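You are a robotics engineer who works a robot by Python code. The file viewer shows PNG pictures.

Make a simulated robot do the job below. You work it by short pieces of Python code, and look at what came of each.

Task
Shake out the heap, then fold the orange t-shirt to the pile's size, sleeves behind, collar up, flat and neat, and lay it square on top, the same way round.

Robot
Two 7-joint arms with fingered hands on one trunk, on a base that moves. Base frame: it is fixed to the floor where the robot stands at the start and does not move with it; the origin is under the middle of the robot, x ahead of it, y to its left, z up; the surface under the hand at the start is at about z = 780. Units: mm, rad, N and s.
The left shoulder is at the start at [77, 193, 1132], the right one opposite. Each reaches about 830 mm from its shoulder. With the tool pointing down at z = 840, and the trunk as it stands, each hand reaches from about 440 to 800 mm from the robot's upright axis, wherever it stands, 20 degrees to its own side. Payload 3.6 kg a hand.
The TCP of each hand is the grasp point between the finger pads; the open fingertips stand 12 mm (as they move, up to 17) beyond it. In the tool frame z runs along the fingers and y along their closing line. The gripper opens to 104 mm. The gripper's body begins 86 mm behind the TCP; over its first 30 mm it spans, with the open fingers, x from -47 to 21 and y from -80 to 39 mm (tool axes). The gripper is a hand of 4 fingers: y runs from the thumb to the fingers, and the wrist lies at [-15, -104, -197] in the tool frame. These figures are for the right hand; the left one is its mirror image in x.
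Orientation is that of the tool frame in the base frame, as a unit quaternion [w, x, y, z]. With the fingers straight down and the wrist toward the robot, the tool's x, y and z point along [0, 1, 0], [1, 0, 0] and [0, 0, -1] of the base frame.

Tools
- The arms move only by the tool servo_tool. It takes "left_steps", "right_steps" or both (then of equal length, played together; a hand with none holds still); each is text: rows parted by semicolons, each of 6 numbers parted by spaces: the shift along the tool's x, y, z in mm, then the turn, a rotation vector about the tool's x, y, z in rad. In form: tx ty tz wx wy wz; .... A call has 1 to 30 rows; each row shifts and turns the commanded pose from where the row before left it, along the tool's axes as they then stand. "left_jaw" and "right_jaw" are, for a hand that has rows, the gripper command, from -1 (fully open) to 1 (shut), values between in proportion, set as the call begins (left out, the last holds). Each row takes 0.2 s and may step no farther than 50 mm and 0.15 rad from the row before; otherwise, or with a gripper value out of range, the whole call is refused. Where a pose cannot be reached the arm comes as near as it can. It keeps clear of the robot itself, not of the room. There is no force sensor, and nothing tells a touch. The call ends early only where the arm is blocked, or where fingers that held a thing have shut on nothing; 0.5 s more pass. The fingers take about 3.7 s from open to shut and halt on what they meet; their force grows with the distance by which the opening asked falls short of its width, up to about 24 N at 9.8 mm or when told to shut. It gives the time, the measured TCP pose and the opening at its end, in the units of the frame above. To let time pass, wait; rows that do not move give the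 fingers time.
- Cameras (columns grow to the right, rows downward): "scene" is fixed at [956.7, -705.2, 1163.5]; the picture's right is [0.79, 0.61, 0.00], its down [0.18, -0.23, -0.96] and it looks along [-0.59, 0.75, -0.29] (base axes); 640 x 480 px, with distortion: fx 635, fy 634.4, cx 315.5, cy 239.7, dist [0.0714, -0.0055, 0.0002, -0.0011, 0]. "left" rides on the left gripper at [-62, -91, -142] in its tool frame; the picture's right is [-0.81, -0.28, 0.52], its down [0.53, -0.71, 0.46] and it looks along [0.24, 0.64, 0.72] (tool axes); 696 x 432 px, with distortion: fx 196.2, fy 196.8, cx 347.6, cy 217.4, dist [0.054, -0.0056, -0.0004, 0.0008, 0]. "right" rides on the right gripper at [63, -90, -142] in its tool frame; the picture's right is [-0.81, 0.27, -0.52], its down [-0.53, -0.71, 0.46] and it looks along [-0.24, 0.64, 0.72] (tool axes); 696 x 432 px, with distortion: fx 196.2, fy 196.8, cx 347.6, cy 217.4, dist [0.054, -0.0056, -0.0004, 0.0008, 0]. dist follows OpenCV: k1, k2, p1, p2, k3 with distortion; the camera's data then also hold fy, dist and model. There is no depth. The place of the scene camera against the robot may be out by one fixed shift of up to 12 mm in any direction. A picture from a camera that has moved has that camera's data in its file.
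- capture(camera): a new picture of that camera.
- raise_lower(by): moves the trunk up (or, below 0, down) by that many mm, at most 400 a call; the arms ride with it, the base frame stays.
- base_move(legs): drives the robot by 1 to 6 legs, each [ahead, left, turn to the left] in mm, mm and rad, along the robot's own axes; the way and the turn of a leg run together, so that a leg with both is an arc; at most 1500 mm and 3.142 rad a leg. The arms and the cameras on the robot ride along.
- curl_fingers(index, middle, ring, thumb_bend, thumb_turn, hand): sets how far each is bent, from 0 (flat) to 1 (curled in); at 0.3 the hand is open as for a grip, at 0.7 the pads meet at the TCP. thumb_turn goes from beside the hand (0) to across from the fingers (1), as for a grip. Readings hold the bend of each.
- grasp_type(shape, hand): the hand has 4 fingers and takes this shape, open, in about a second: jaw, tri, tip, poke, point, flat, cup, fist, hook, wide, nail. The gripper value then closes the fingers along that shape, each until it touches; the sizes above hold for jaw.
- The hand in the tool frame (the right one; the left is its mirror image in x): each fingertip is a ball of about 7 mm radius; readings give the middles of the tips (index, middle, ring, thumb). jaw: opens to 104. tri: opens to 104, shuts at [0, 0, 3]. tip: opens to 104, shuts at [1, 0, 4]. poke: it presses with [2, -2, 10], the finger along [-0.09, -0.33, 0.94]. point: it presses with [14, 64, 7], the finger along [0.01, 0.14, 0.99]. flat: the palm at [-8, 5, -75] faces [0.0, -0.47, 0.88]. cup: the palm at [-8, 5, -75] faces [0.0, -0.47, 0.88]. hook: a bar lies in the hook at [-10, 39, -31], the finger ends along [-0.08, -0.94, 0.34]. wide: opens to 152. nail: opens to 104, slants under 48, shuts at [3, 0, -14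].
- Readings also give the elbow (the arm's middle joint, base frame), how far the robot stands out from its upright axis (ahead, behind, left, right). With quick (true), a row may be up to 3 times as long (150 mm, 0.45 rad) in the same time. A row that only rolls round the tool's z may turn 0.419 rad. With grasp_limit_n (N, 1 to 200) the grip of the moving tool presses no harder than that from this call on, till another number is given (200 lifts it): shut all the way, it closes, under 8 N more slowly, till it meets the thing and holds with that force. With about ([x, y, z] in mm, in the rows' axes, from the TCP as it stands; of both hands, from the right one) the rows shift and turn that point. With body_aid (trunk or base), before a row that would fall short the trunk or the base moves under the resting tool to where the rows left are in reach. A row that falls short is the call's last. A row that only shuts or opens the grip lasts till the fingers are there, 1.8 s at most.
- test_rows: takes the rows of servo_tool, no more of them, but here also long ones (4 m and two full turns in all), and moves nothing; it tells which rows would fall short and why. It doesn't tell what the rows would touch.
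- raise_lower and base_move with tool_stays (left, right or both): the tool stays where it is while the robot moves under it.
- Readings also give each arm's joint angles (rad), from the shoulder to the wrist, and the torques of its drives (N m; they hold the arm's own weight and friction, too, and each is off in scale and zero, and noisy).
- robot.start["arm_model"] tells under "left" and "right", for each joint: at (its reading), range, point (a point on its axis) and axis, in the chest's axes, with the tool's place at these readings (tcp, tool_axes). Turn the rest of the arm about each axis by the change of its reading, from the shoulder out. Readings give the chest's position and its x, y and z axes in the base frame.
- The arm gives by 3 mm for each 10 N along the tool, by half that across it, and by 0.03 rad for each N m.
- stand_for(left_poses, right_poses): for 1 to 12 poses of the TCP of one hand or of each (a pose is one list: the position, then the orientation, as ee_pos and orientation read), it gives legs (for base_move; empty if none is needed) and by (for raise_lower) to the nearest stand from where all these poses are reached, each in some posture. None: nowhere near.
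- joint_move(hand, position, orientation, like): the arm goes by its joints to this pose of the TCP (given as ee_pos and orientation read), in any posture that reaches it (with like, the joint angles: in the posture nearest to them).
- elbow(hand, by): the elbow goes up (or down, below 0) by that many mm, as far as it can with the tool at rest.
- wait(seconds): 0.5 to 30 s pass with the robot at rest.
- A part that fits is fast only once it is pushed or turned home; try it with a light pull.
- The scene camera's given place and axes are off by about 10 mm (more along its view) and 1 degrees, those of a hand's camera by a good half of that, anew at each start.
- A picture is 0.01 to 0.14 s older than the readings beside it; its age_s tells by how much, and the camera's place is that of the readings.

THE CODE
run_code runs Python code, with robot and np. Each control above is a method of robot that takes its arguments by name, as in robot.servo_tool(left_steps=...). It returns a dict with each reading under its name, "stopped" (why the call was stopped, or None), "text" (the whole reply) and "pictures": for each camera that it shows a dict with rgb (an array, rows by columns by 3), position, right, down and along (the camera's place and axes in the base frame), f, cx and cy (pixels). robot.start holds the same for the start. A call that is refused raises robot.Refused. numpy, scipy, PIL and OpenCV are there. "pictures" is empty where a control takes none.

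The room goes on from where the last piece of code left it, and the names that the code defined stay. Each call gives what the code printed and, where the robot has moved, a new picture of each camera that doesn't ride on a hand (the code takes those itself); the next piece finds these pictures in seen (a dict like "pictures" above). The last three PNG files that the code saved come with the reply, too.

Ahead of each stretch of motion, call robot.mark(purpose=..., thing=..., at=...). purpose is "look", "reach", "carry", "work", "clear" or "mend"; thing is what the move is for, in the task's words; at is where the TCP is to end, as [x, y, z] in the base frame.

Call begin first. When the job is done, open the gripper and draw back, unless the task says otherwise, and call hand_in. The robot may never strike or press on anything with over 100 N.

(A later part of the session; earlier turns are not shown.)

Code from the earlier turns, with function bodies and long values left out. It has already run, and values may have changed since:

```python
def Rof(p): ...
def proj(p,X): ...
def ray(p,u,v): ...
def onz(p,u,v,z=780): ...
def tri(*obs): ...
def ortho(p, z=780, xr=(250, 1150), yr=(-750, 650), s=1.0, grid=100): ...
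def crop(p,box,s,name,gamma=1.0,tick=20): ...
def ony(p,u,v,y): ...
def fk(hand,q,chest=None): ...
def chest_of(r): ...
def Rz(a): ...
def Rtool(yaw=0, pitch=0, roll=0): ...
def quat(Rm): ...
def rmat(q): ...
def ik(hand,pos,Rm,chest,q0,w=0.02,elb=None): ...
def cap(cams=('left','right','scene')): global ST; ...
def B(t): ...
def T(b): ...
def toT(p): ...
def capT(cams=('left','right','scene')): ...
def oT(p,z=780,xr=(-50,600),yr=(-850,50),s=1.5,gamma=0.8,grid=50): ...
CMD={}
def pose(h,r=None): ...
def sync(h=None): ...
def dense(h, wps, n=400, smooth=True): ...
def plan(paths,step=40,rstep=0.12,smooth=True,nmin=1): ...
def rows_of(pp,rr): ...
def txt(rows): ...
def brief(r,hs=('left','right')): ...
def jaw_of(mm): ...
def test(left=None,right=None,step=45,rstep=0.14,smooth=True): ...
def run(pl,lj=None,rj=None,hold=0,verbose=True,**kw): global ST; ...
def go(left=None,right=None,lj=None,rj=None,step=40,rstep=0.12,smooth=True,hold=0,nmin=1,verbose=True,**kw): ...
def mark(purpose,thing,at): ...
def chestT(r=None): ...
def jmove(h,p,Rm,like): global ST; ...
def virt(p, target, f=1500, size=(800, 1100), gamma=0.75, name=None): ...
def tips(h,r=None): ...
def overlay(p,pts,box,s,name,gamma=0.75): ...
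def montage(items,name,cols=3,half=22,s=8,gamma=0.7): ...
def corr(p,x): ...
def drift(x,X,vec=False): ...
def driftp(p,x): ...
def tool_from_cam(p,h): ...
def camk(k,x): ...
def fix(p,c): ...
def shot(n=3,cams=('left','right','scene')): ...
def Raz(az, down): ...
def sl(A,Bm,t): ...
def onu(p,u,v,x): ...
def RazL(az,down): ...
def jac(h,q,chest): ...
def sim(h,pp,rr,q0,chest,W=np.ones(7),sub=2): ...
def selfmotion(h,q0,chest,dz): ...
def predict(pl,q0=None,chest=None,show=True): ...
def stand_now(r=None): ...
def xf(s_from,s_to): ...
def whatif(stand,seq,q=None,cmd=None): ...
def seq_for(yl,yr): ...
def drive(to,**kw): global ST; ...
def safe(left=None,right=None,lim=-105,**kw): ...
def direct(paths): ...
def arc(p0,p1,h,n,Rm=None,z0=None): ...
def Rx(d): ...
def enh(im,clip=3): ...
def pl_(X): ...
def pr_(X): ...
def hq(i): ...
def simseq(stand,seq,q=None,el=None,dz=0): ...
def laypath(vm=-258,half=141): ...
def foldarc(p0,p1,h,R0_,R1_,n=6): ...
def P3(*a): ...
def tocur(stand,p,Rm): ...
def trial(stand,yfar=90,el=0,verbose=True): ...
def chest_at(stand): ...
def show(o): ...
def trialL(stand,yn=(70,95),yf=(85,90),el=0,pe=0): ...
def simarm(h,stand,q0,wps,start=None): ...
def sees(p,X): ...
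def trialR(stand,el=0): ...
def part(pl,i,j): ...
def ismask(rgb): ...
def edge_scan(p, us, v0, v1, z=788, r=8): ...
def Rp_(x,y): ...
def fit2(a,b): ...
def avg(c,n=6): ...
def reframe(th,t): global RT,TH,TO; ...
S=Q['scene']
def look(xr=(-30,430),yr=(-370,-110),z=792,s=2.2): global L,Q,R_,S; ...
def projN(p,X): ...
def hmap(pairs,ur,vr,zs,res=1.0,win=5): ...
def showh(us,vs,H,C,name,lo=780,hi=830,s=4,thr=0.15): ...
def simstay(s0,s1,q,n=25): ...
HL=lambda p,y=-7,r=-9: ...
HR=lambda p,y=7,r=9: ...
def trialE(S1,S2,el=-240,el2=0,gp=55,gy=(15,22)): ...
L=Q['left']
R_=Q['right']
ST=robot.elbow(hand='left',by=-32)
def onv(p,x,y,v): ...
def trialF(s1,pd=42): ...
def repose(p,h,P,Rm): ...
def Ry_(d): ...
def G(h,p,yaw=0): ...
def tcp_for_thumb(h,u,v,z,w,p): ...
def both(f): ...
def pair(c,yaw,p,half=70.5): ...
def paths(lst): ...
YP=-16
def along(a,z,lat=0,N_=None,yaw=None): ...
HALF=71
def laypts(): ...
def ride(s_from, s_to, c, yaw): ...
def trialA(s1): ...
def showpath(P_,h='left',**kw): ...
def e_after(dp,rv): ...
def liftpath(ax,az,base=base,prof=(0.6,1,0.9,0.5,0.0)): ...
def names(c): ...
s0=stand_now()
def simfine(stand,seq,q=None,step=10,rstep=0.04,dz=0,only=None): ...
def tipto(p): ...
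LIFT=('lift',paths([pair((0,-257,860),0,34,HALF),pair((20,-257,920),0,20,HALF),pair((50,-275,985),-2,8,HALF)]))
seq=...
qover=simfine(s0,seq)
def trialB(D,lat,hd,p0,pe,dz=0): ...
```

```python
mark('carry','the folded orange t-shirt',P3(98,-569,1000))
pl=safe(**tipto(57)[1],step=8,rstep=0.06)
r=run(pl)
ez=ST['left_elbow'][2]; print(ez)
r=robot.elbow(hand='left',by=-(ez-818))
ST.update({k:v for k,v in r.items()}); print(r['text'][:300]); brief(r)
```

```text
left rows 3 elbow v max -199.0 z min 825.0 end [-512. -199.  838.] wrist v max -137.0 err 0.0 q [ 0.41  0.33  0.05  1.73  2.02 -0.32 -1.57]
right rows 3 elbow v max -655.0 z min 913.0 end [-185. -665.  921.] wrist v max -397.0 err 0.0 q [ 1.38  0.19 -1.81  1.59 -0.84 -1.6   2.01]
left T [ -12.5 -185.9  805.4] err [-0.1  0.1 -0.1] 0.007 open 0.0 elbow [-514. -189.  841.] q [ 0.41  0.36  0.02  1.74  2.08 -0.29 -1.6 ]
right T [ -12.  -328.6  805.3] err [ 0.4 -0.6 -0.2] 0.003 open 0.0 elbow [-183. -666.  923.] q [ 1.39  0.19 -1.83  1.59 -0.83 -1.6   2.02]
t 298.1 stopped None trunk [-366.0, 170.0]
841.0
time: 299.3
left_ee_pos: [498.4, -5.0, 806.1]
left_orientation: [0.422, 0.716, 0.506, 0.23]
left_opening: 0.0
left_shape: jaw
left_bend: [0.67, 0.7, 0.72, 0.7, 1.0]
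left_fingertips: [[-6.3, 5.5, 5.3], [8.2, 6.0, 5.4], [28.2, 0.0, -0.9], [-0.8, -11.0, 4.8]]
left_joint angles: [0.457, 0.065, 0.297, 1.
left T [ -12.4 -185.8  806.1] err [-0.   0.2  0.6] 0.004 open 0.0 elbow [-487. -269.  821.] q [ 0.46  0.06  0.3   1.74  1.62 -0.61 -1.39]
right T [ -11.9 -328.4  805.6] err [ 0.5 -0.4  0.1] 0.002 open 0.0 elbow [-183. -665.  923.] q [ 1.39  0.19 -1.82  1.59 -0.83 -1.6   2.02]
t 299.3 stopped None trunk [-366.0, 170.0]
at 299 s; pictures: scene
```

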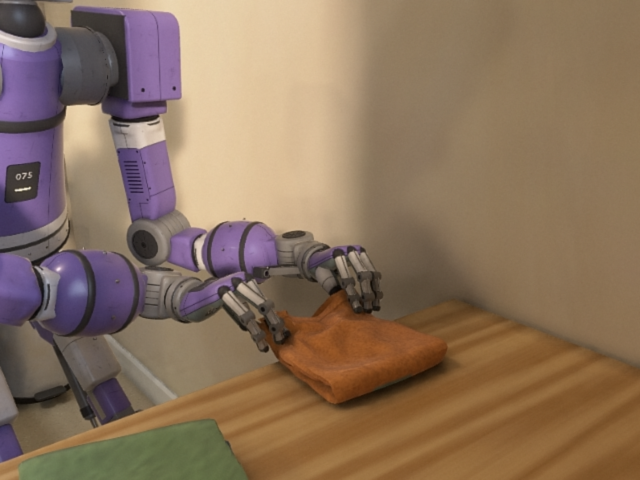

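```python
pl=safe(**paths([pair((-5,-257,828),0,46,HALF),pair((6,-257,862),0,35,HALF)]),step=16,rstep=0.08,lim=-190)
r=run(pl)
assert ST['left_joint angles'][4]<1.3 and pose('left') is not None
pl=safe(**paths([pair((35,-259,925),0,20,HALF),pair((62,-275,990),-2,8,HALF)]),step=22,rstep=0.08,lim=-140)
r=run(pl)
look(xr=(-50,350),yr=(-750,-150),z=810,s=1.3)
crop(S,(180,180,480,440),4,'sc.png',0.8)
```

```text
left rows 5 elbow v max -234.0 z min 823.0 end [-431. -234.  831.] wrist v max -137.0 err 0.0 q [ 0.66  0.15  0.24  1.98  0.73 -0.99 -0.37]
right rows 5 elbow v max -670.0 z min 929.0 end [-152. -684.  962.] wrist v max -397.0 err 0.0 q [ 1.52  0.27 -1.56  1.87 -0.3  -1.55  1.77]
left T [   6.4 -185.8  862.3] err [0.4 0.2 0.3] 0.006 open 0.0 elbow [-441. -206.  837.] q [ 0.64  0.25  0.16  1.97  0.74 -0.92 -0.27]
right T [   6.5 -328.6  861.4] err [ 0.5 -0.6 -0.6] 0.004 open 0.0 elbow [-153. -685.  961.] q [ 1.51  0.27 -1.55  1.87 -0.3  -1.55  1.76]
t 303.9 stopped None trunk [-366.0, 170.0]
left rows 7 elbow v max -166.0 z min 845.0 end [-263. -168.  956.] wrist v max -137.0 err 0.0 q [ 1.38  0.29 -0.07  1.66  0.59 -1.69  0.08]
right rows 7 elbow v max -675.0 z min 973.0 end [-113. -675. 1050.] wrist v max -397.0 err 0.0 q [ 1.79  0.26 -1.1   1.72  0.53 -1.63  1.44]
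left T [  65.1 -204.   990.2] err [0.6 0.1 0.2] 0.005 open 0.0 elbow [-263. -165.  957.] q [ 1.38  0.3  -0.08  1.66  0.61 -1.68  0.09]
right T [  59.7 -346.7  990. ] err [ 0.1 -0.7 -0. ] 0.004 open 0.0 elbow [-112. -677. 1053.] q [ 1.8   0.26 -1.11  1.72  0.54 -1.63  1.45]
t 305.9 stopped None trunk [-366.0, 170.0]
at 307 s; pictures: scene, top.png, lr.png, sc.png
```

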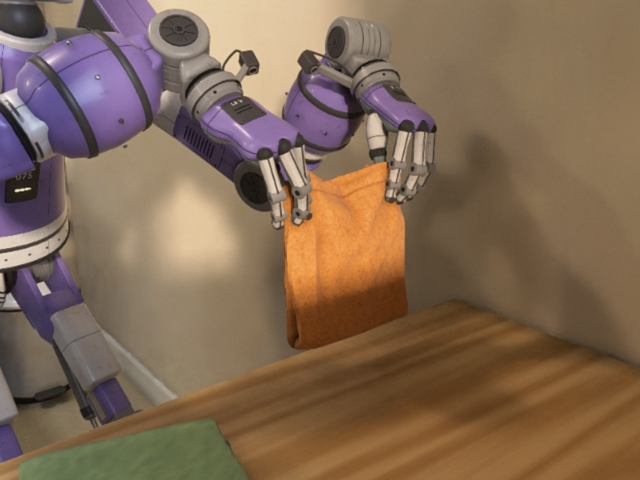

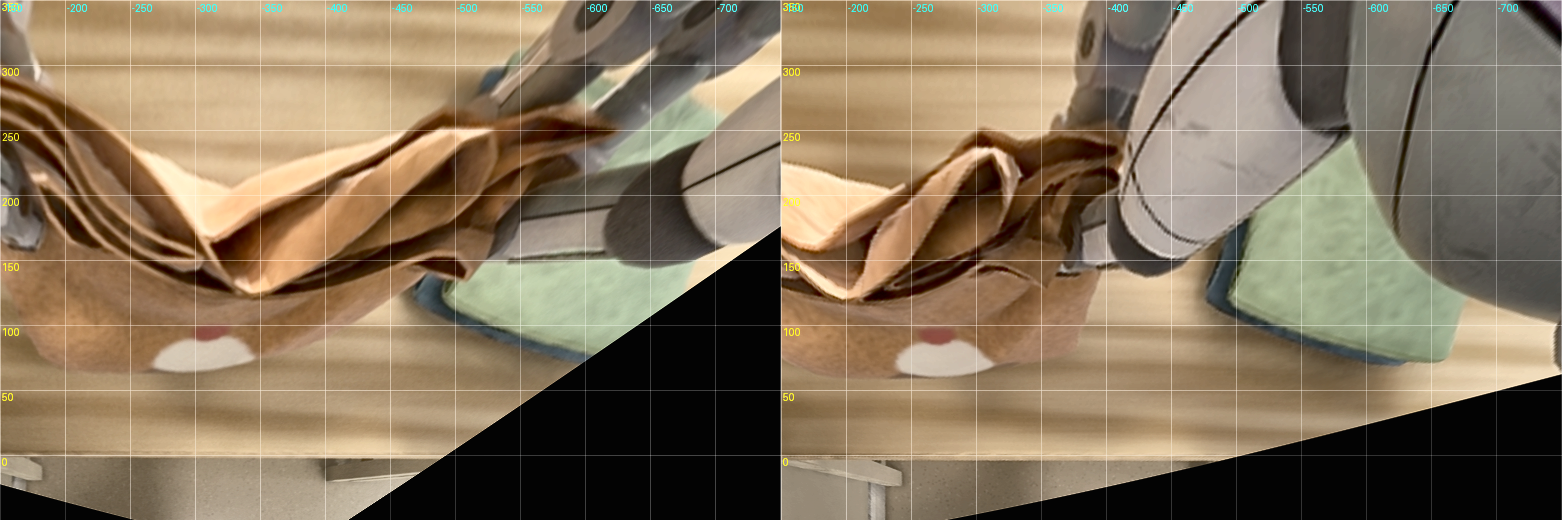

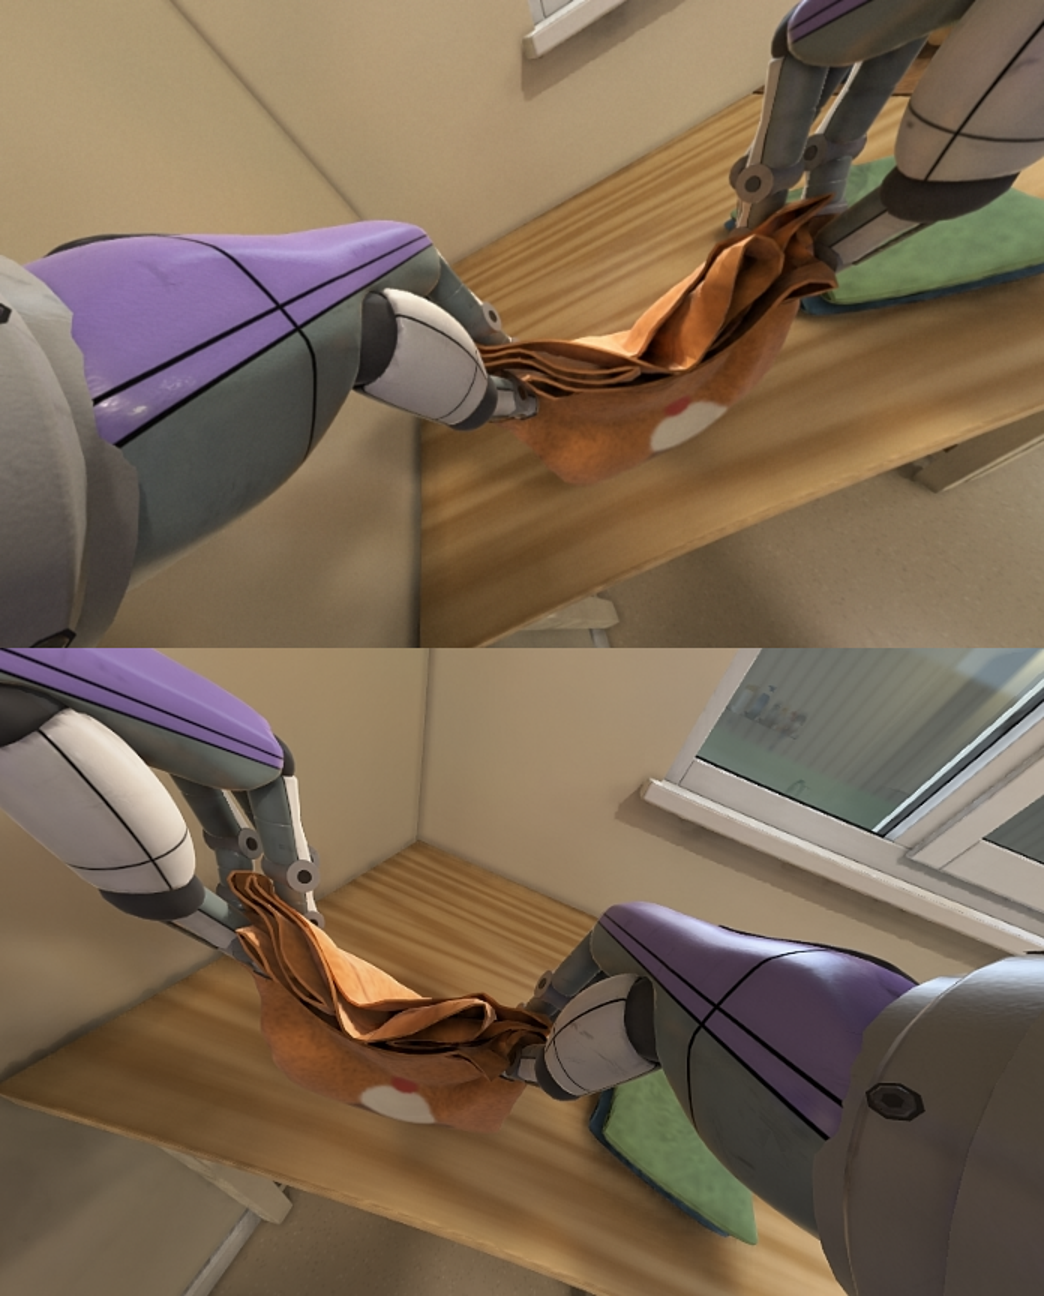

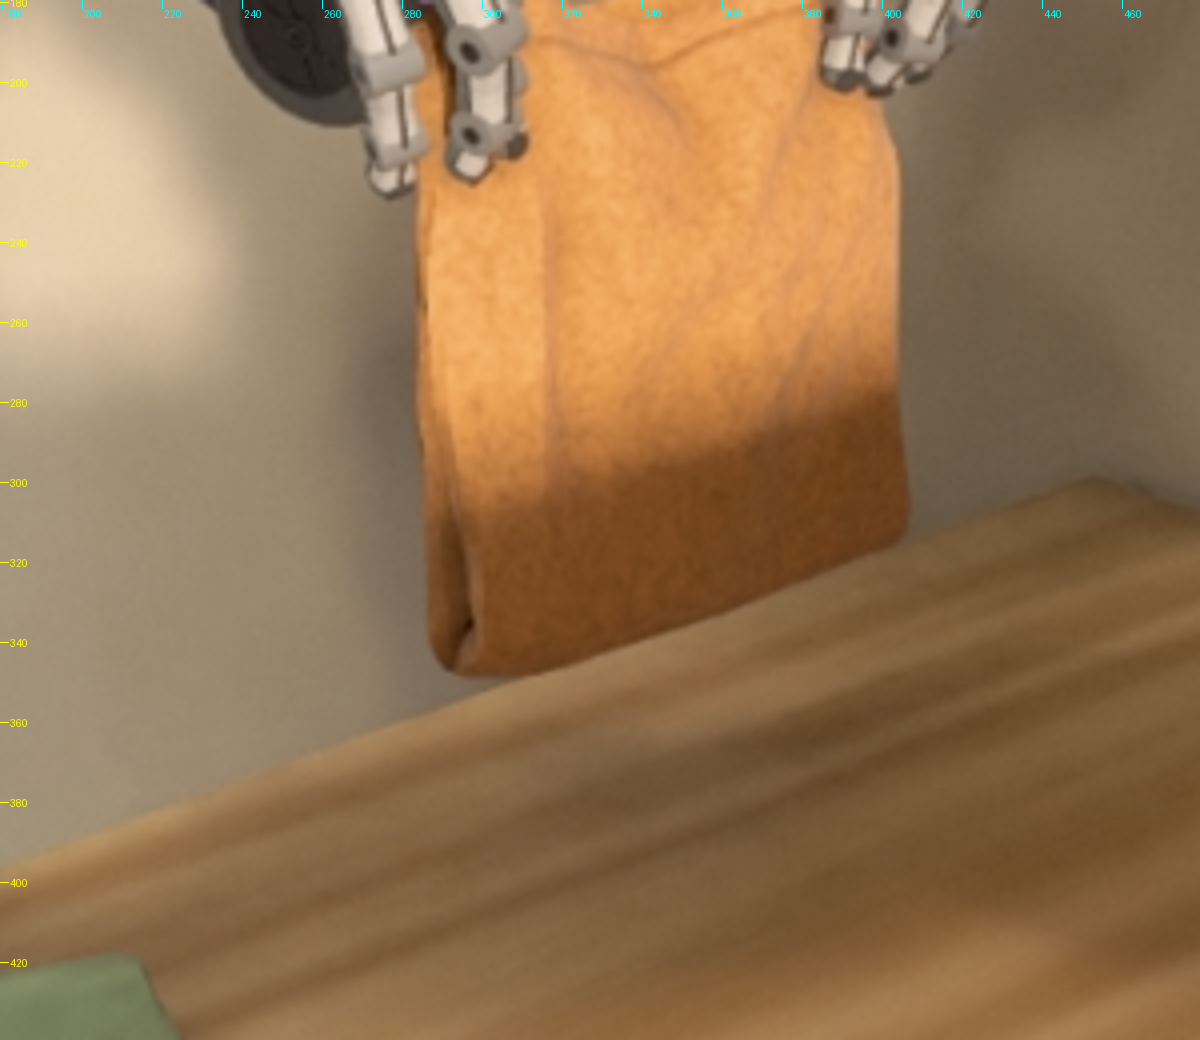

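```python
print(onv(S,293,348,-366),onv(S,404,315,-193))
Lh,Rh,Sh=L,R_,S
crop(L,(470,90,696,230),5,'a.png',0.7)
crop(R_,(380,270,520,410),7,'b.png',0.7)
crop(S,(0,400,280,480),4,'c.png',0.7)
```

```text
[  87.67594803 -366.          840.71186147] [  92.23329359 -193.          835.02169479]
at 307 s; pictures: a.png, b.png, c.png
```

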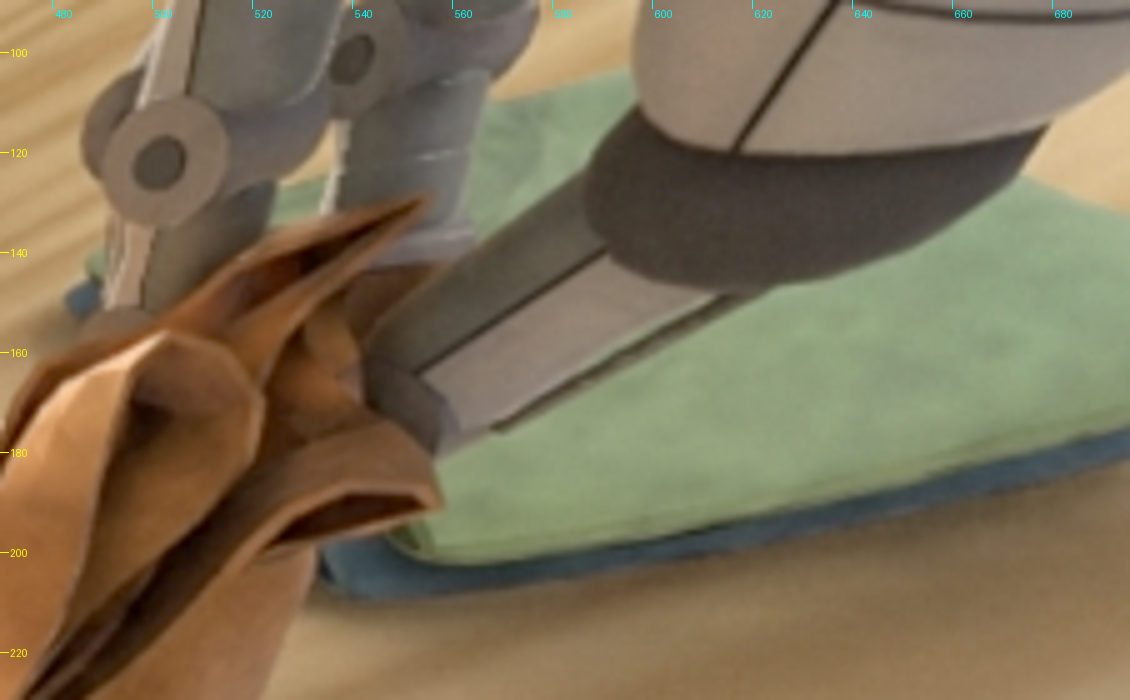

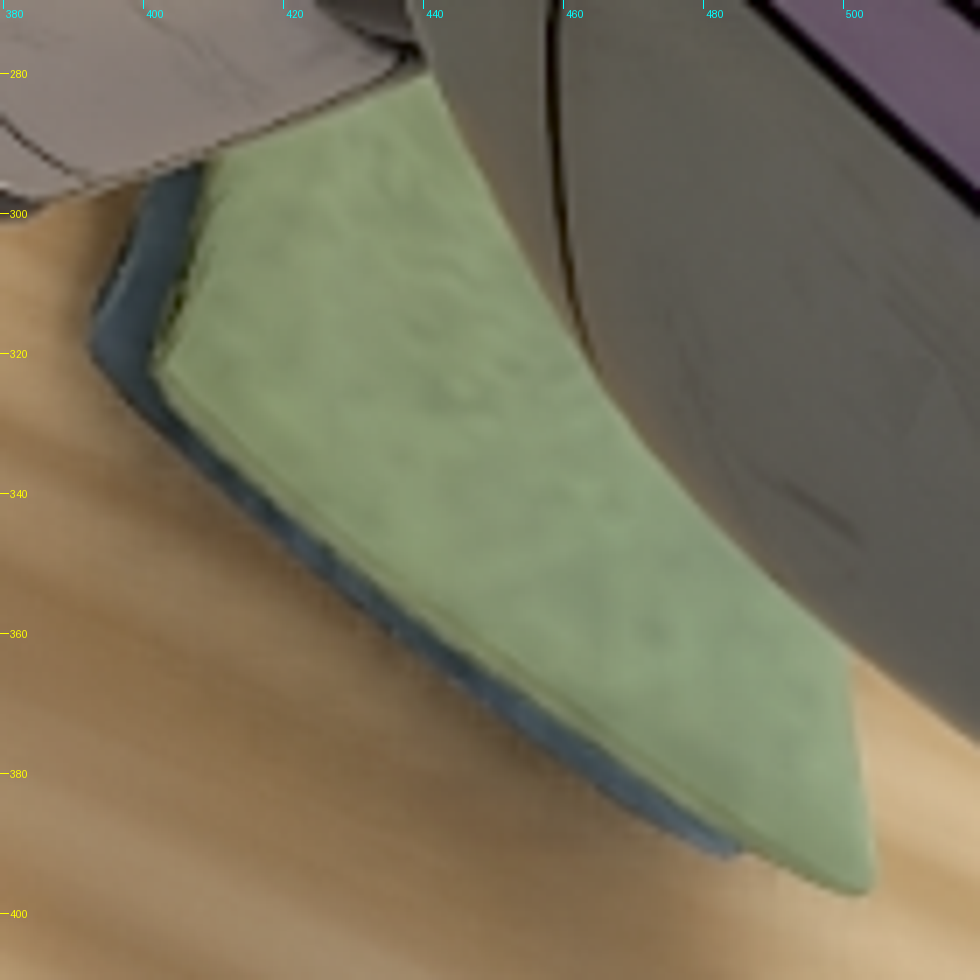

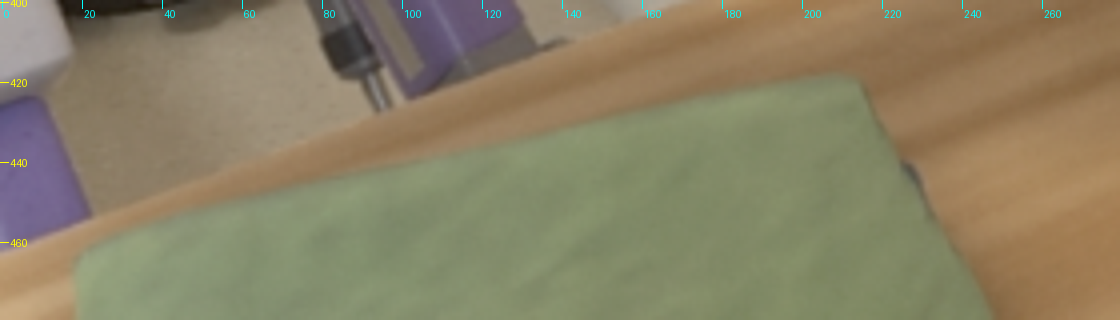

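```python
print('gNL',tri((L,556,200),(R_,402,323)),tri((R_,402,323),(S,214,419)),onz(R_,402,323,805))
print('gNR',tri((R_,504,397),(S,18,464)),onz(R_,504,397,805))
print('bNL',tri((L,535,206),(R_,392,319)),onz(R_,392,319,788),'bNR',onz(R_,485,391,788))
print('g near edge',[onz(R_,x,y,803).round(1) for x,y in [(405,329),(425,347),(450,366),(480,387),(500,397)]])
print('gFL',onz(L,486,143,805),'bFL',onz(L,483,150,788))
crop(L,(320,200,570,340),4,'a.png',0.7)
crop(R_,(140,190,390,330),4,'b.png',0.7)
```

```text
gNL (array([ 124.5, -498. ,  804.5]), [1.0, 1.0]) (array([ 119. , -488.7,  816. ]), [3.0, 3.0]) [ 123.20196394 -497.50009946  805.        ]
gNR (array([  72.1, -651.4,  816.6]), [2.0, 2.0]) [  75.82335172 -666.34815872  805.        ]
bNL (array([ 140.4, -491.3,  779.9]), [3.8, 3.8]) [ 131.92656267 -486.94632562  788.        ] bNR [  79.50089392 -650.57262742  788.        ]
g near edge [array([ 116.4, -504.1,  803. ]), array([ 101. , -539.5,  803. ]), array([  88.3, -581.3,  803. ]), array([  76.6, -628.7,  803. ]), array([  74.4, -660.9,  803. ])]
gFL [ 312.37911452 -546.6538332   805.        ] bFL [ 315.47281651 -543.59676246  788.        ]
at 307 s; pictures: a.png, b.png
```

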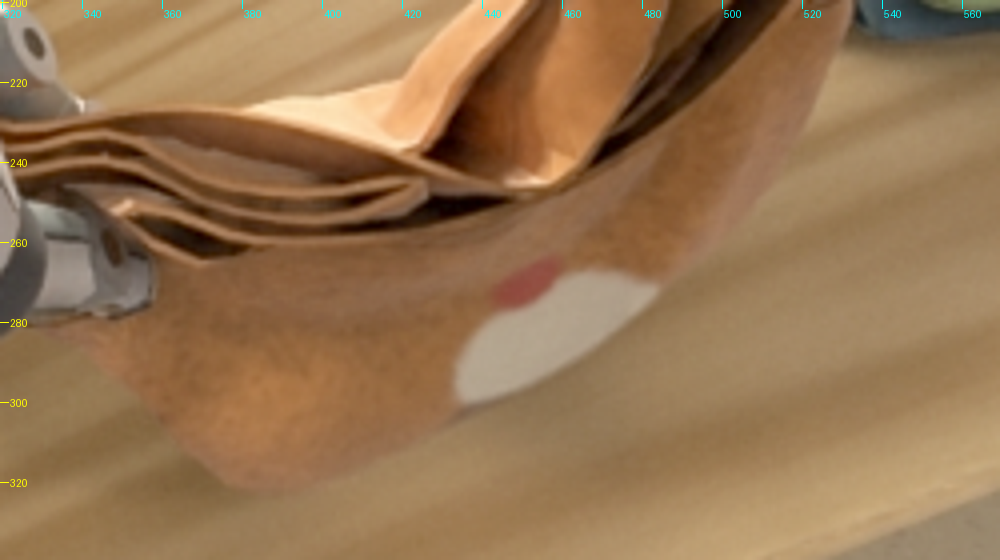

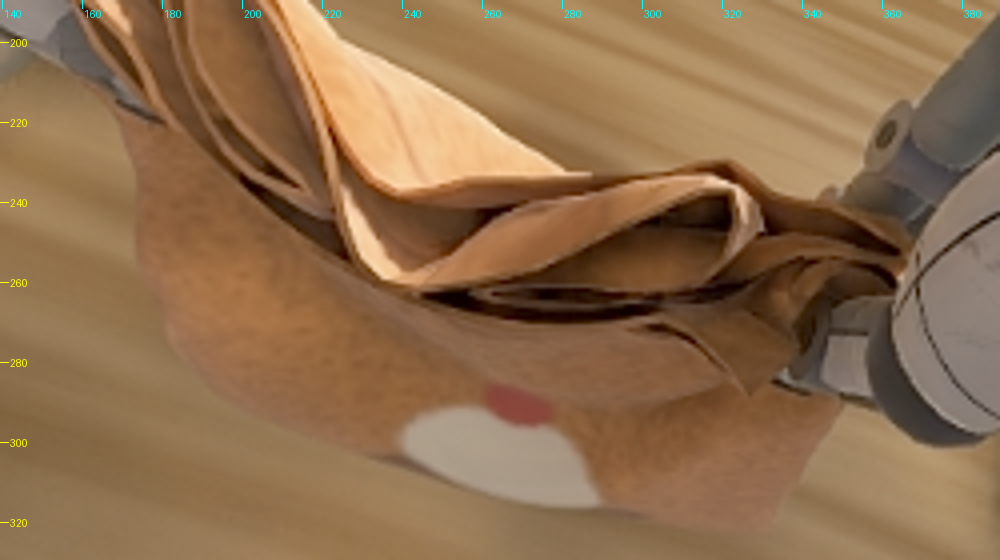

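```python
for n,a,b in [('print BL',(434,301),(239,302)),('print BR',(485,272),(290,316)),('red',(451,270),(269,291)),('cornerL',(378,321),(182,275)),('cornerR',(514,236),(331,321)),('neckL',(350,250),(158,186)),('neckR',(557,190),(325,287))]:
    print(n,tri((L,*a),(R_,*b)))
print(tri((R_,331,321),(S,289,346)),tri((L,378,321),(S,404,314)))
```

```text
print BL (array([  41.5, -258.8,  882. ]), [1.4, 1.4])
print BR (array([  42.8, -316.3,  890.1]), [1.6, 1.6])
red (array([  50.2, -286.2,  911.1]), [1.0, 1.0])
cornerL (array([  43.6, -197.2,  894.1]), [1.0, 1.0])
cornerR (array([  54.1, -359.9,  898.5]), [6.1, 6.1])
neckL (array([  35.3, -219.6, 1026.9]), [0.1, 0.1])
neckR (array([  24. , -332.6, 1005.9]), [0.3, 0.3])
(array([  74.1, -367.1,  837.7]), [4.4, 4.4]) (array([  74.2, -181. ,  825.1]), [5.3, 5.3])
at 307 s; pictures: none, as the robot has not moved
```

```python
N=np.array([102,-576,0.]); YP=-17.5; HALF=72.5
pl=safe(**paths([pair((75,-420,1003),-10,4,HALF),pair(along(-8,1000),YP,-2,HALF)]),step=34,rstep=0.08,lim=-140)
r=run(pl,hold=2)
look(xr=(-50,350),yr=(-800,-400),z=806,s=1.8)
crop(S,(0,180,320,480),4,'sc.png',0.8)
```

```text
left rows 9 elbow v max -179.0 z min 961.0 end [-187. -329. 1042.] wrist v max -180.0 err 0.0 q [ 1.71 -0.24 -0.45  1.09  0.46 -1.59  0.23]
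right rows 9 elbow v max -703.0 z min 1052.0 end [-196. -890. 1065.] wrist v max -440.0 err 0.0 q [ 1.63  0.99 -0.77  1.98  0.94 -1.61  1.32]
left T [ 116.1 -505.  1000.1] err [-0.1 -0.5  0.1] 0.002 open 0.0 elbow [-179. -281. 1072.] q [ 1.84 -0.06 -0.81  1.1   0.82 -1.44  0.43]
right T [  73.1 -644.2  999.9] err [ 0.5 -1.5 -0.1] 0.002 open 0.0 elbow [-196. -891. 1065.] q [ 1.62  0.99 -0.76  1.98  0.94 -1.61  1.31]
t 309.3 stopped None trunk [-366.0, 170.0]
at 310 s; pictures: scene, top.png, lr.png, sc.png
```

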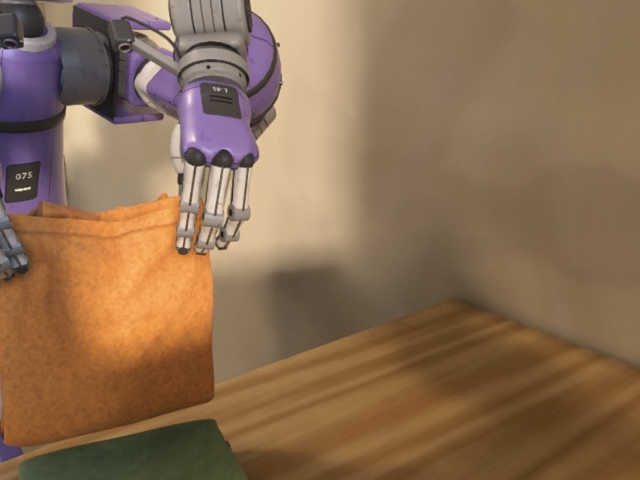

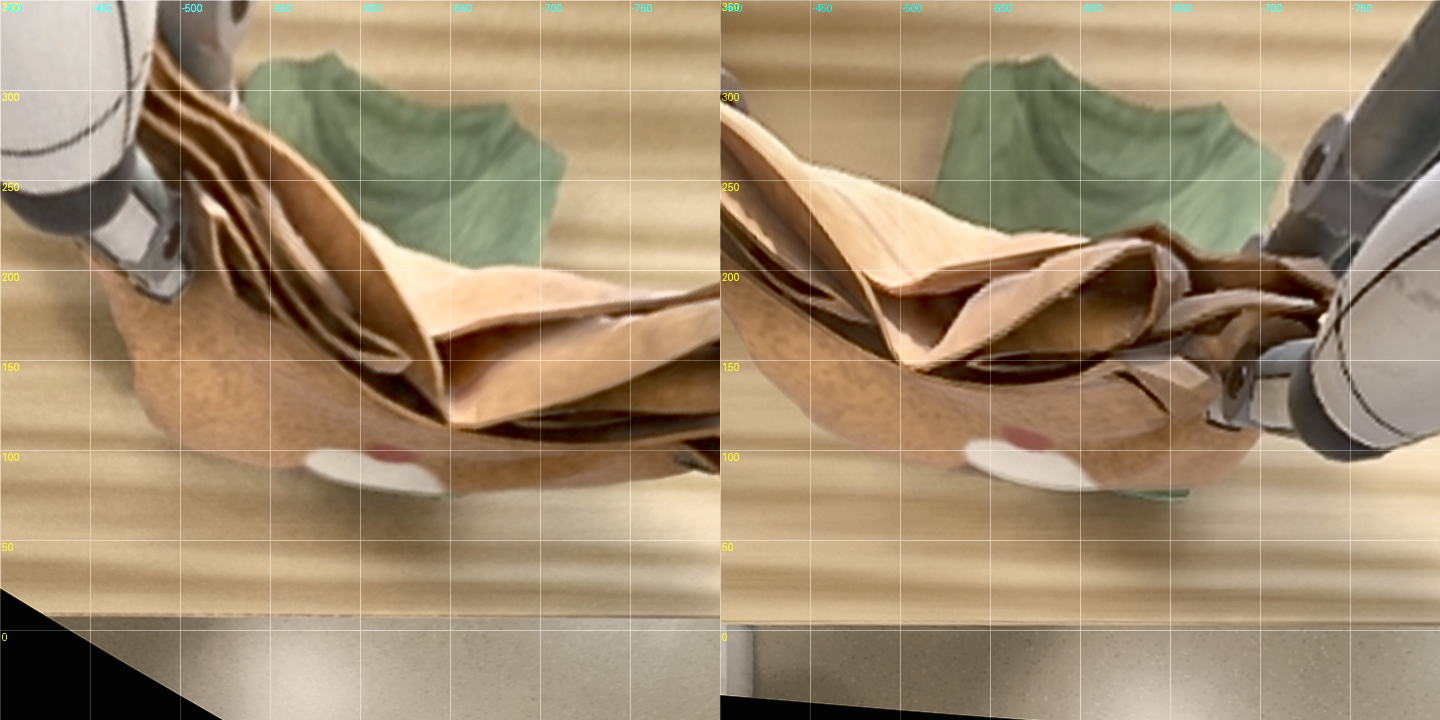

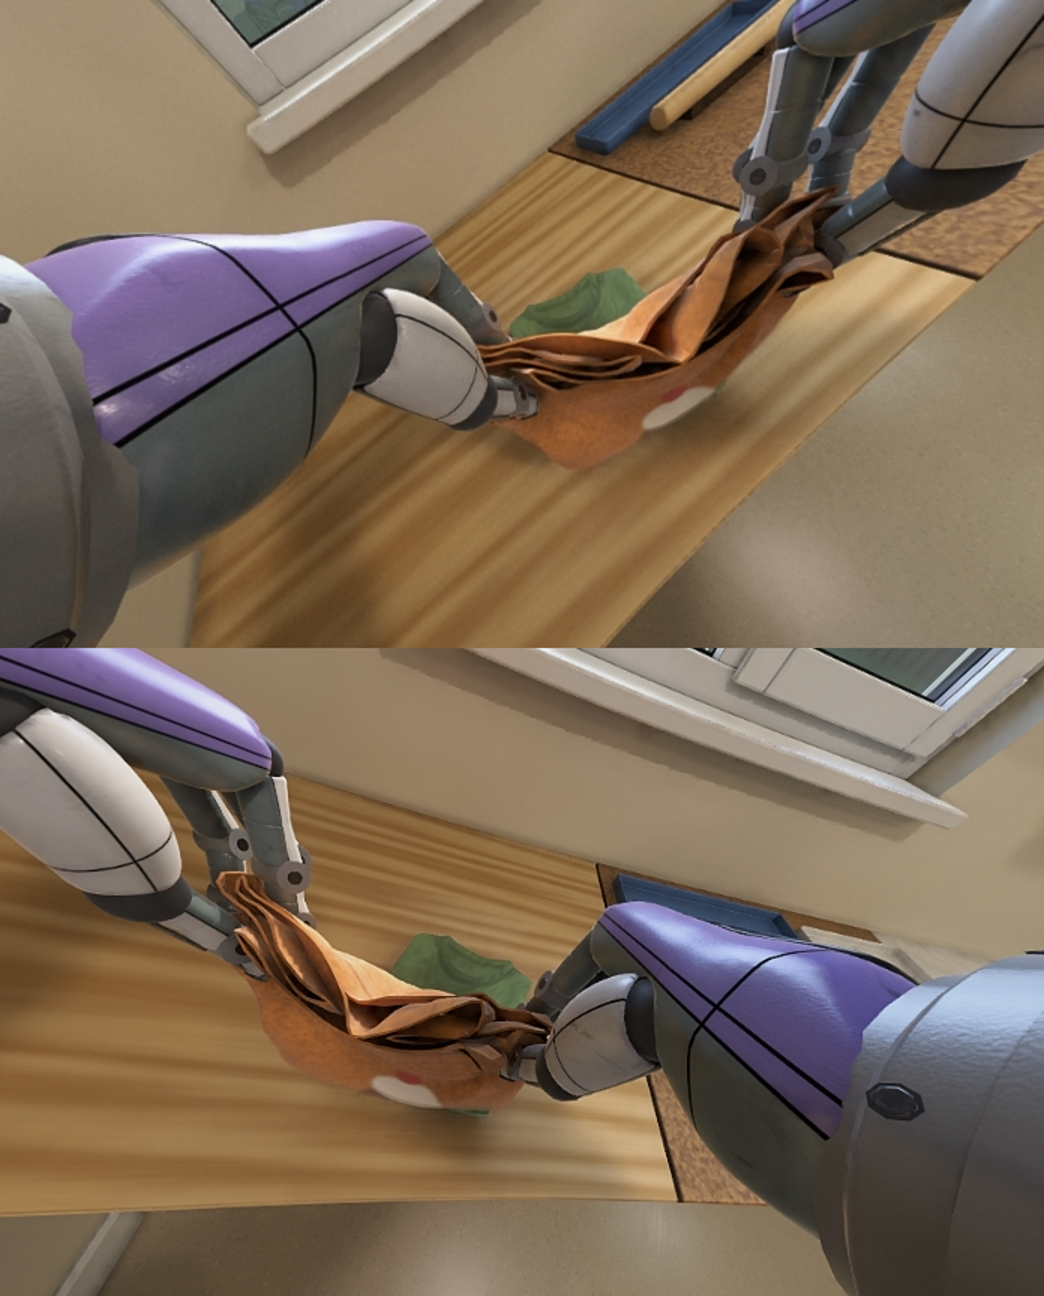

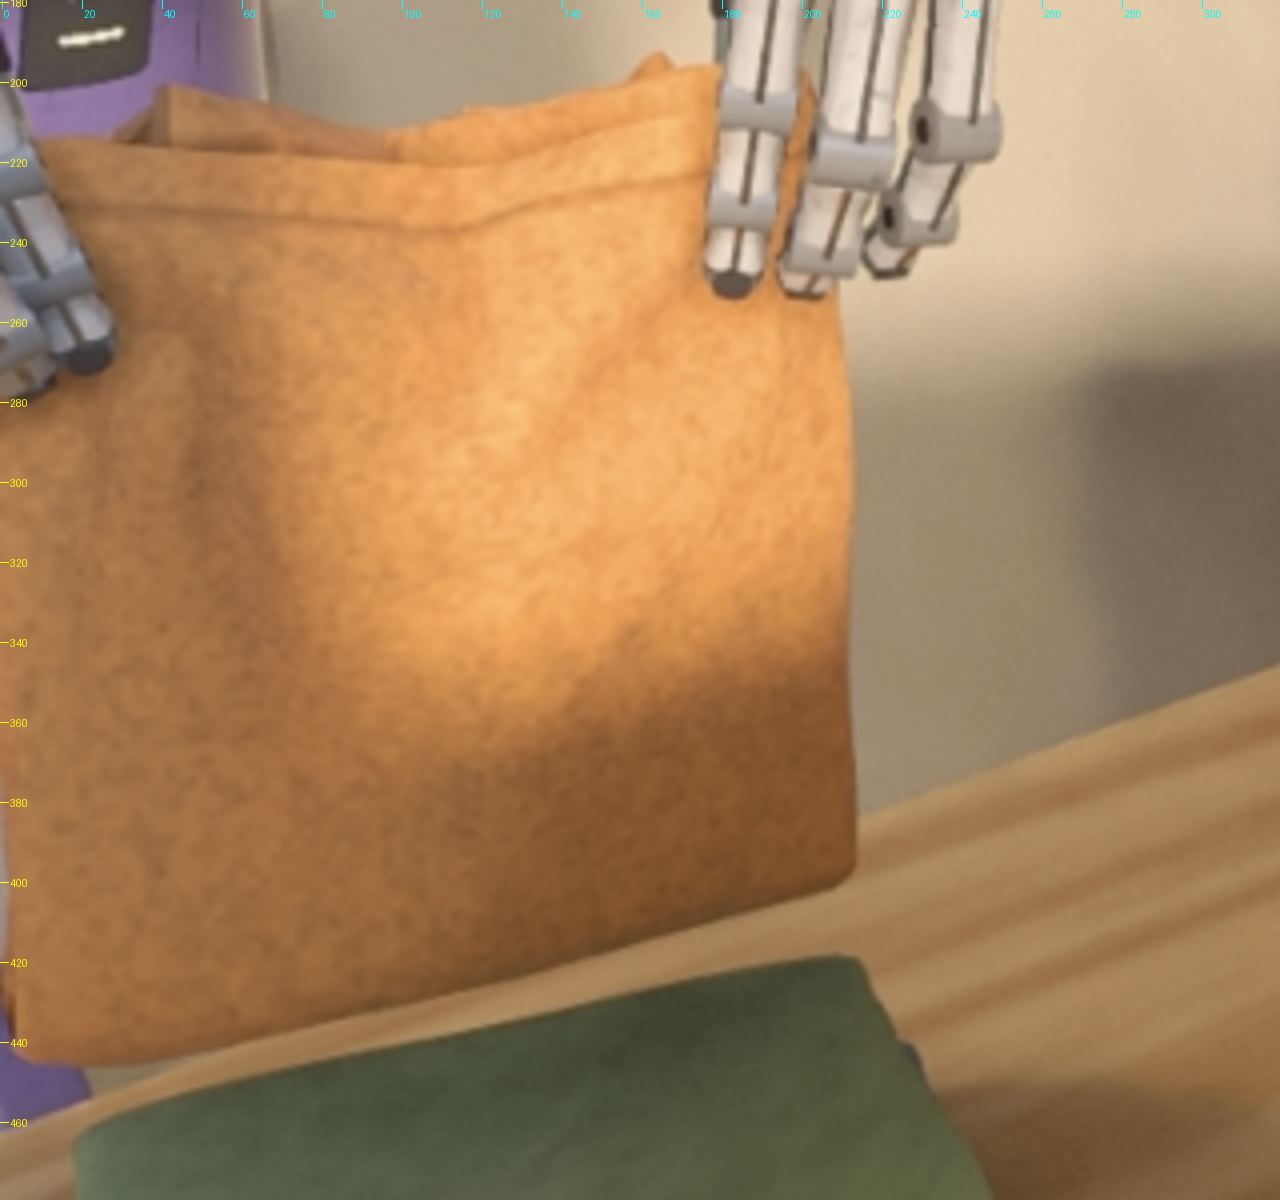

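```python
Lo,Ro,So=L,R_,S
crop(L,(320,160,450,240),8,'a.png',0.7)
crop(R_,(250,170,380,250),8,'b.png',0.7)
N=np.array([101.5,-572.5,0.]); YP=-16.8
s0=stand_now()
M1=paths([pair(along(-3,979),YP,-7,HALF),pair(along(26,968),YP,-13,HALF)])
q1=simfine(s0,[('touch',M1)])
def trialC(D,lat,hd,pe=-45):
    b=along(-D,0,lat); s1=np.array([b[0],b[1],hd]); print('==',D,lat,s1.round(2))
    q=simstay(s0,s1,q1)
    pts=[(70,950,-22),(112,916,-31),(145,873,-40),(162,836,pe)]
    seq=[('lay',paths([pair(along(a,z),YP,p,HALF) for a,z,p in pts])),('out',paths([pair(along(212,838),YP,pe,HALF)])),('up',paths([pair(along(225,880),YP,-30,HALF),pair(along(190,950),YP,0,HALF)]))]
    simfine(s1,seq,q=q)
for D,lat,hd in [(400,-20,-0.28),(380,-20,-0.28),(390,-40,-0.2),(390,-10,-0.25)]: trialC(D,lat,hd)
```

```text
touch left err 10.5 ev -285 E [-177. -354. 1135.] q [ 2.04 -0.3  -0.8   0.39  0.9  -1.35  0.17]
   touch right err 0.0 ev -867 E [-177. -867. 1058.] q [ 1.65  0.89 -0.78  1.68  1.04 -1.59  1.15]
== 400 -20 [-2.8721e+02 -4.7603e+02 -2.8000e-01]
   stay {'left': (array([   0., -213.]), array([ 1.51,  0.64, -0.71,  2.34,  1.07, -1.98,  1.3 ])), 'right': (array([   0., -871.]), array([ 1.63,  0.69, -0.88,  2.31,  1.11, -1.79,  1.47]))}
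   lay left err 0.0 ev -216 E [ 131. -335. 1018.] q [ 1.66  0.26 -0.9   0.97  1.09 -1.78  0.64]
   lay right err 0.0 ev -831 E [ -12. -831. 1021.] q [ 1.68  0.31 -1.01  1.03  1.26 -1.67  0.8 ]
   out left err 4.9 ev -344 E [ 132. -415. 1080.] q [ 1.88  0.02 -1.    0.3   1.13 -1.61  0.33]
   out right err 0.0 ev -763 E [  31. -763. 1069.] q [ 1.85  0.06 -1.03  0.41  1.24 -1.58  0.48]
   up left err 0.0 ev -230 E [ 124. -230. 1031.] q [ 1.66  0.6  -0.94  1.82  0.82 -1.5   1.  ]
   up right err 0.0 ev -780 E [ -67. -906. 1035.] q [ 1.68  0.61 -1.    1.84  0.84 -1.42  1.13]
== 380 -20 [-2.6806e+02 -4.8181e+02 -2.8000e-01]
   stay {'left': (array([   0., -211.]), array([ 1.52,  0.66, -0.73,  2.41,  1.11, -1.99,  1.37])), 'right': (array([   0., -871.]), array([ 1.62,  0.7 , -0.88,  2.38,  1.13, -1.82,  1.53]))}
   lay left err 0.0 ev -214 E [ 146. -319. 1008.] q [ 1.62  0.33 -0.92  1.13  1.13 -1.79  0.72]
   lay right err 0.0 ev -850 E [  -6. -850. 1012.] q [ 1.64  0.37 -1.01  1.18  1.27 -1.68  0.88]
   out left err 0.0 ev -327 E [ 155. -379. 1049.] q [ 1.78  0.15 -0.95  0.65  1.1  -1.7   0.49]
   out right err 0.0 ev -808 E [  30. -808. 1043.] q [ 1.76  0.2  -1.02  0.75  1.25 -1.63  0.65]
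   up left err 0.0 ev -233 E [ 137. -233. 1017.] q [ 1.59  0.61 -0.87  1.91  0.79 -1.57  1.01]
   up right err 0.0 ev -815 E [ -55. -916. 1031.] q [ 1.65  0.63 -0.98  1.93  0.83 -1.45  1.17]
== 390 -40 [-2.8342e+02 -4.9807e+02 -2.0000e-01]
   stay {'left': (array([   0., -216.]), array([ 1.5 ,  0.59, -0.71,  2.32,  1.07, -1.98,  1.24])), 'right': (array([   0., -872.]), array([ 1.61,  0.73, -0.86,  2.39,  1.11, -1.83,  1.57]))}
   lay left err 0.0 ev -220 E [ 122. -345. 1021.] q [ 1.68  0.2  -0.92  0.93  1.08 -1.78  0.59]
   lay right err 0.0 ev -860 E [  -3. -860. 1010.] q [ 1.62  0.42 -0.98  1.2   1.27 -1.68  0.91]
   out left err 8.4 ev -355 E [ 122. -432. 1088.] q [ 1.9  -0.08 -0.92  0.2   1.04 -1.61  0.25]
   out right err 0.0 ev -819 E [  31. -819. 1040.] q [ 1.75  0.27 -1.    0.79  1.25 -1.63  0.69]
   up left err 2.6 ev -245 E [ 109. -245. 1014.] q [ 1.6   0.51 -0.87  1.81  0.78 -1.54  0.9 ]
   up right err 0.0 ev -826 E [ -47. -925. 1032.] q [ 1.64  0.68 -0.97  1.94  0.82 -1.47  1.21]
== 390 -10 [-2.7474e+02 -4.6935e+02 -2.5000e-01]
   stay {'left': (array([   0., -211.]), array([ 1.55,  0.59, -0.78,  2.34,  1.07, -1.99,  1.35])), 'right': (array([   0., -871.]), array([ 1.6 ,  0.77, -0.84,  2.38,  1.14, -1.78,  1.49]))}
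   lay left err 0.0 ev -214 E [ 138. -327. 1018.] q [ 1.67  0.23 -0.94  0.99  1.12 -1.77  0.68]
   lay right err 0.0 ev -842 E [  -9. -842. 1014.] q [ 1.64  0.41 -0.99  1.16  1.27 -1.68  0.84]
   out left err 2.1 ev -336 E [ 130. -435. 1097.] q [ 1.93 -0.11 -0.97  0.1   1.09 -1.57  0.25]
   out right err 0.0 ev -797 E [  29. -797. 1046.] q [ 1.77  0.24 -1.01  0.71  1.25 -1.63  0.61]
   up left err 133.3 ev -404 E [ 144. -404. 1134.] q [ 2.02 -0.1   0.24  0.1  -0.13 -1.32  0.06]
   up right err 0.0 ev -805 E [ -62. -909. 1033.] q [ 1.64  0.69 -0.96  1.92  0.85 -1.43  1.14]
at 310 s; pictures: a.png, b.png
```

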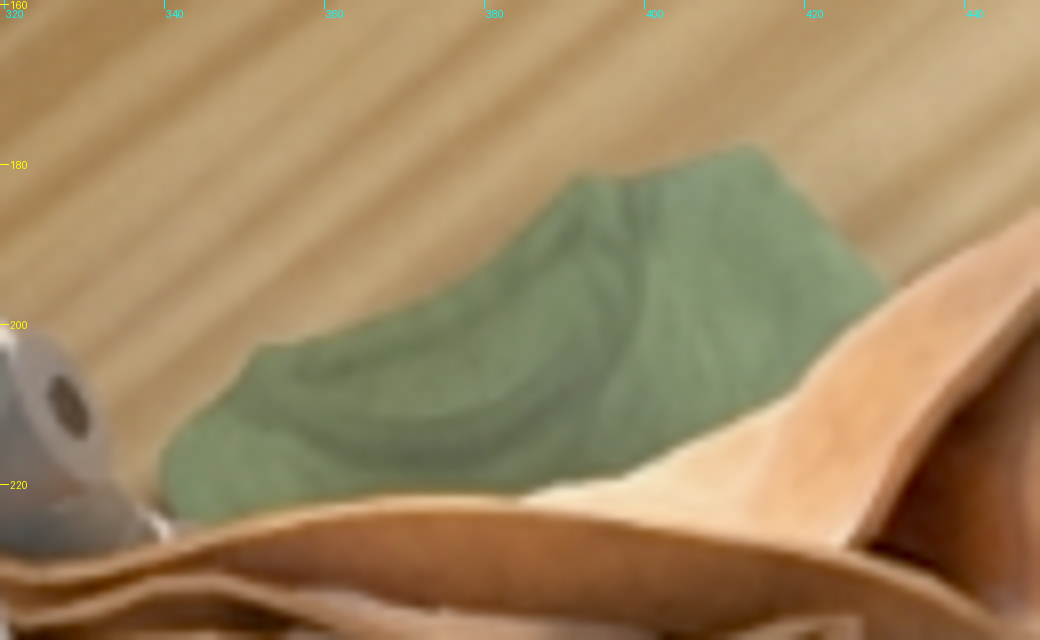

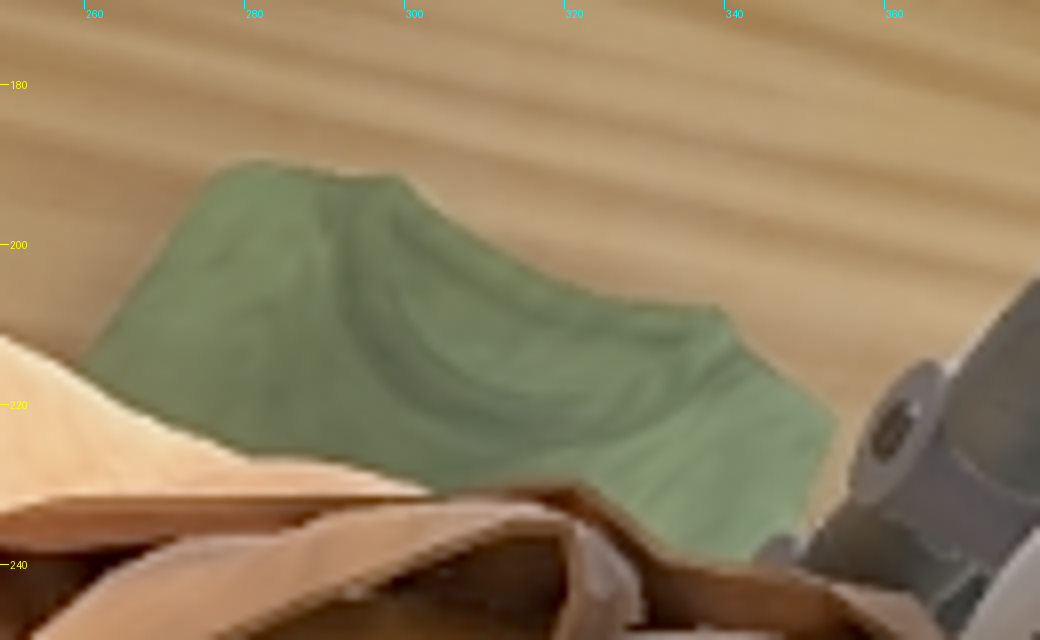

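```python
for n,a,b in [('FL',(340,216),(278,190)),('cL',(351,203),(299,191.5)),('cR',(392,181),(339,208)),('FR',(414,177.5),(354,222))]:
    print(n,tri((L,*a),(R_,*b)),onz(L,*a,808).round(1),onz(R_,*b,808).round(1))
M1=paths([pair(along(-4,981),YP,-6,HALF),pair(along(15,970),YP,-10,HALF)])
q1=simfine(s0,[('touch',M1)])
for D,lat,hd in [(400,-20,-0.28),(390,-20,-0.3),(395,-25,-0.33)]: trialC(D,lat,hd,-43)
```

```text
FL (array([ 291.9, -542. ,  830.5]), [1.0, 1.0]) [ 312.4 -544.2  808. ] [ 310.4 -538.   808. ]
cL (array([ 318.2, -582.2,  809. ]), [1.1, 1.1]) [ 320.5 -582.7  808. ] [ 317.6 -582.1  808. ]
cR (array([ 279.9, -673.7,  821.8]), [0.6, 0.6]) [ 291.5 -680.9  808. ] [ 290.5 -676.6  808. ]
FR (array([ 256.2, -711.3,  811.9]), [0.8, 0.8]) [ 260.  -714.1  808. ] [ 258.  -712.3  808. ]
   touch left err 0.0 ev -284 E [-175. -330. 1110.] q [ 1.96 -0.22 -0.81  0.62  0.87 -1.38  0.26]
   touch right err 0.0 ev -876 E [-185. -876. 1057.] q [ 1.62  0.93 -0.78  1.78  1.01 -1.58  1.2 ]
== 400 -20 [-2.8721e+02 -4.7603e+02 -2.8000e-01]
   stay {'left': (array([   0., -211.]), array([ 1.5 ,  0.64, -0.7 ,  2.38,  1.03, -1.98,  1.3 ])), 'right': (array([   0., -879.]), array([ 1.62,  0.7 , -0.88,  2.39,  1.07, -1.8 ,  1.51]))}
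   lay left err 0.0 ev -214 E [ 129. -328. 1013.] q [ 1.64  0.28 -0.89  1.03  1.08 -1.77  0.66]
   lay right err 0.0 ev -836 E [ -17. -836. 1018.] q [ 1.67  0.33 -1.01  1.09  1.24 -1.65  0.82]
   out left err 0.0 ev -336 E [ 133. -404. 1070.] q [ 1.85  0.05 -0.92  0.4   1.05 -1.62  0.36]
   out right err 0.0 ev -782 E [  22. -782. 1057.] q [ 1.81  0.13 -1.02  0.57  1.23 -1.58  0.56]
   up left err 0.0 ev -240 E [ 121. -240. 1015.] q [ 1.59  0.56 -0.85  1.82  0.77 -1.55  0.95]
   up right err 0.0 ev -793 E [ -67. -905. 1035.] q [ 1.67  0.61 -0.99  1.84  0.84 -1.42  1.13]
== 390 -20 [-2.7764e+02 -4.7892e+02 -3.0000e-01]
   stay {'left': (array([   0., -210.]), array([ 1.49,  0.68, -0.69,  2.43,  1.06, -1.99,  1.35])), 'right': (array([   0., -879.]), array([ 1.62,  0.68, -0.89,  2.41,  1.07, -1.81,  1.53]))}
   lay left err 0.0 ev -213 E [ 139. -318. 1006.] q [ 1.61  0.35 -0.88  1.14  1.1  -1.78  0.71]
   lay right err 0.0 ev -843 E [ -15. -843. 1015.] q [ 1.66  0.33 -1.02  1.13  1.24 -1.65  0.85]
   out left err 0.0 ev -326 E [ 148. -376. 1047.] q [ 1.77  0.18 -0.91  0.67  1.07 -1.68  0.49]
   out right err 0.0 ev -795 E [  22. -795. 1050.] q [ 1.79  0.14 -1.03  0.66  1.23 -1.59  0.61]
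   up left err 0.0 ev -237 E [ 130. -237. 1014.] q [ 1.57  0.61 -0.84  1.89  0.78 -1.57  0.98]
   up right err 0.0 ev -804 E [ -63. -909. 1033.] q [ 1.67  0.59 -1.    1.86  0.84 -1.43  1.14]
== 395 -25 [-2.8387e+02 -4.8227e+02 -3.3000e-01]
   stay {'left': (array([   0., -210.]), array([ 1.46,  0.73, -0.65,  2.44,  1.07, -1.98,  1.33])), 'right': (array([   0., -879.]), array([ 1.64,  0.62, -0.92,  2.36,  1.05, -1.81,  1.51]))}
   lay left err 0.0 ev -213 E [ 137. -321. 1004.] q [ 1.59  0.39 -0.85  1.15  1.09 -1.79  0.7 ]
   lay right err 0.0 ev -834 E [ -17. -834. 1021.] q [ 1.68  0.25 -1.03  1.04  1.23 -1.64  0.81]
   out left err 0.0 ev -329 E [ 147. -378. 1044.] q [ 1.75  0.22 -0.89  0.69  1.06 -1.69  0.48]
   out right err 0.0 ev -771 E [  23. -771. 1067.] q [ 1.84  0.02 -1.04  0.45  1.23 -1.56  0.51]
   up left err 0.0 ev -239 E [ 127. -239. 1012.] q [ 1.55  0.65 -0.8   1.89  0.78 -1.57  0.96]
   up right err 0.0 ev -785 E [ -66. -906. 1035.] q [ 1.7   0.53 -1.03  1.81  0.83 -1.42  1.13]
at 310 s; pictures: none, as the robot has not moved
```

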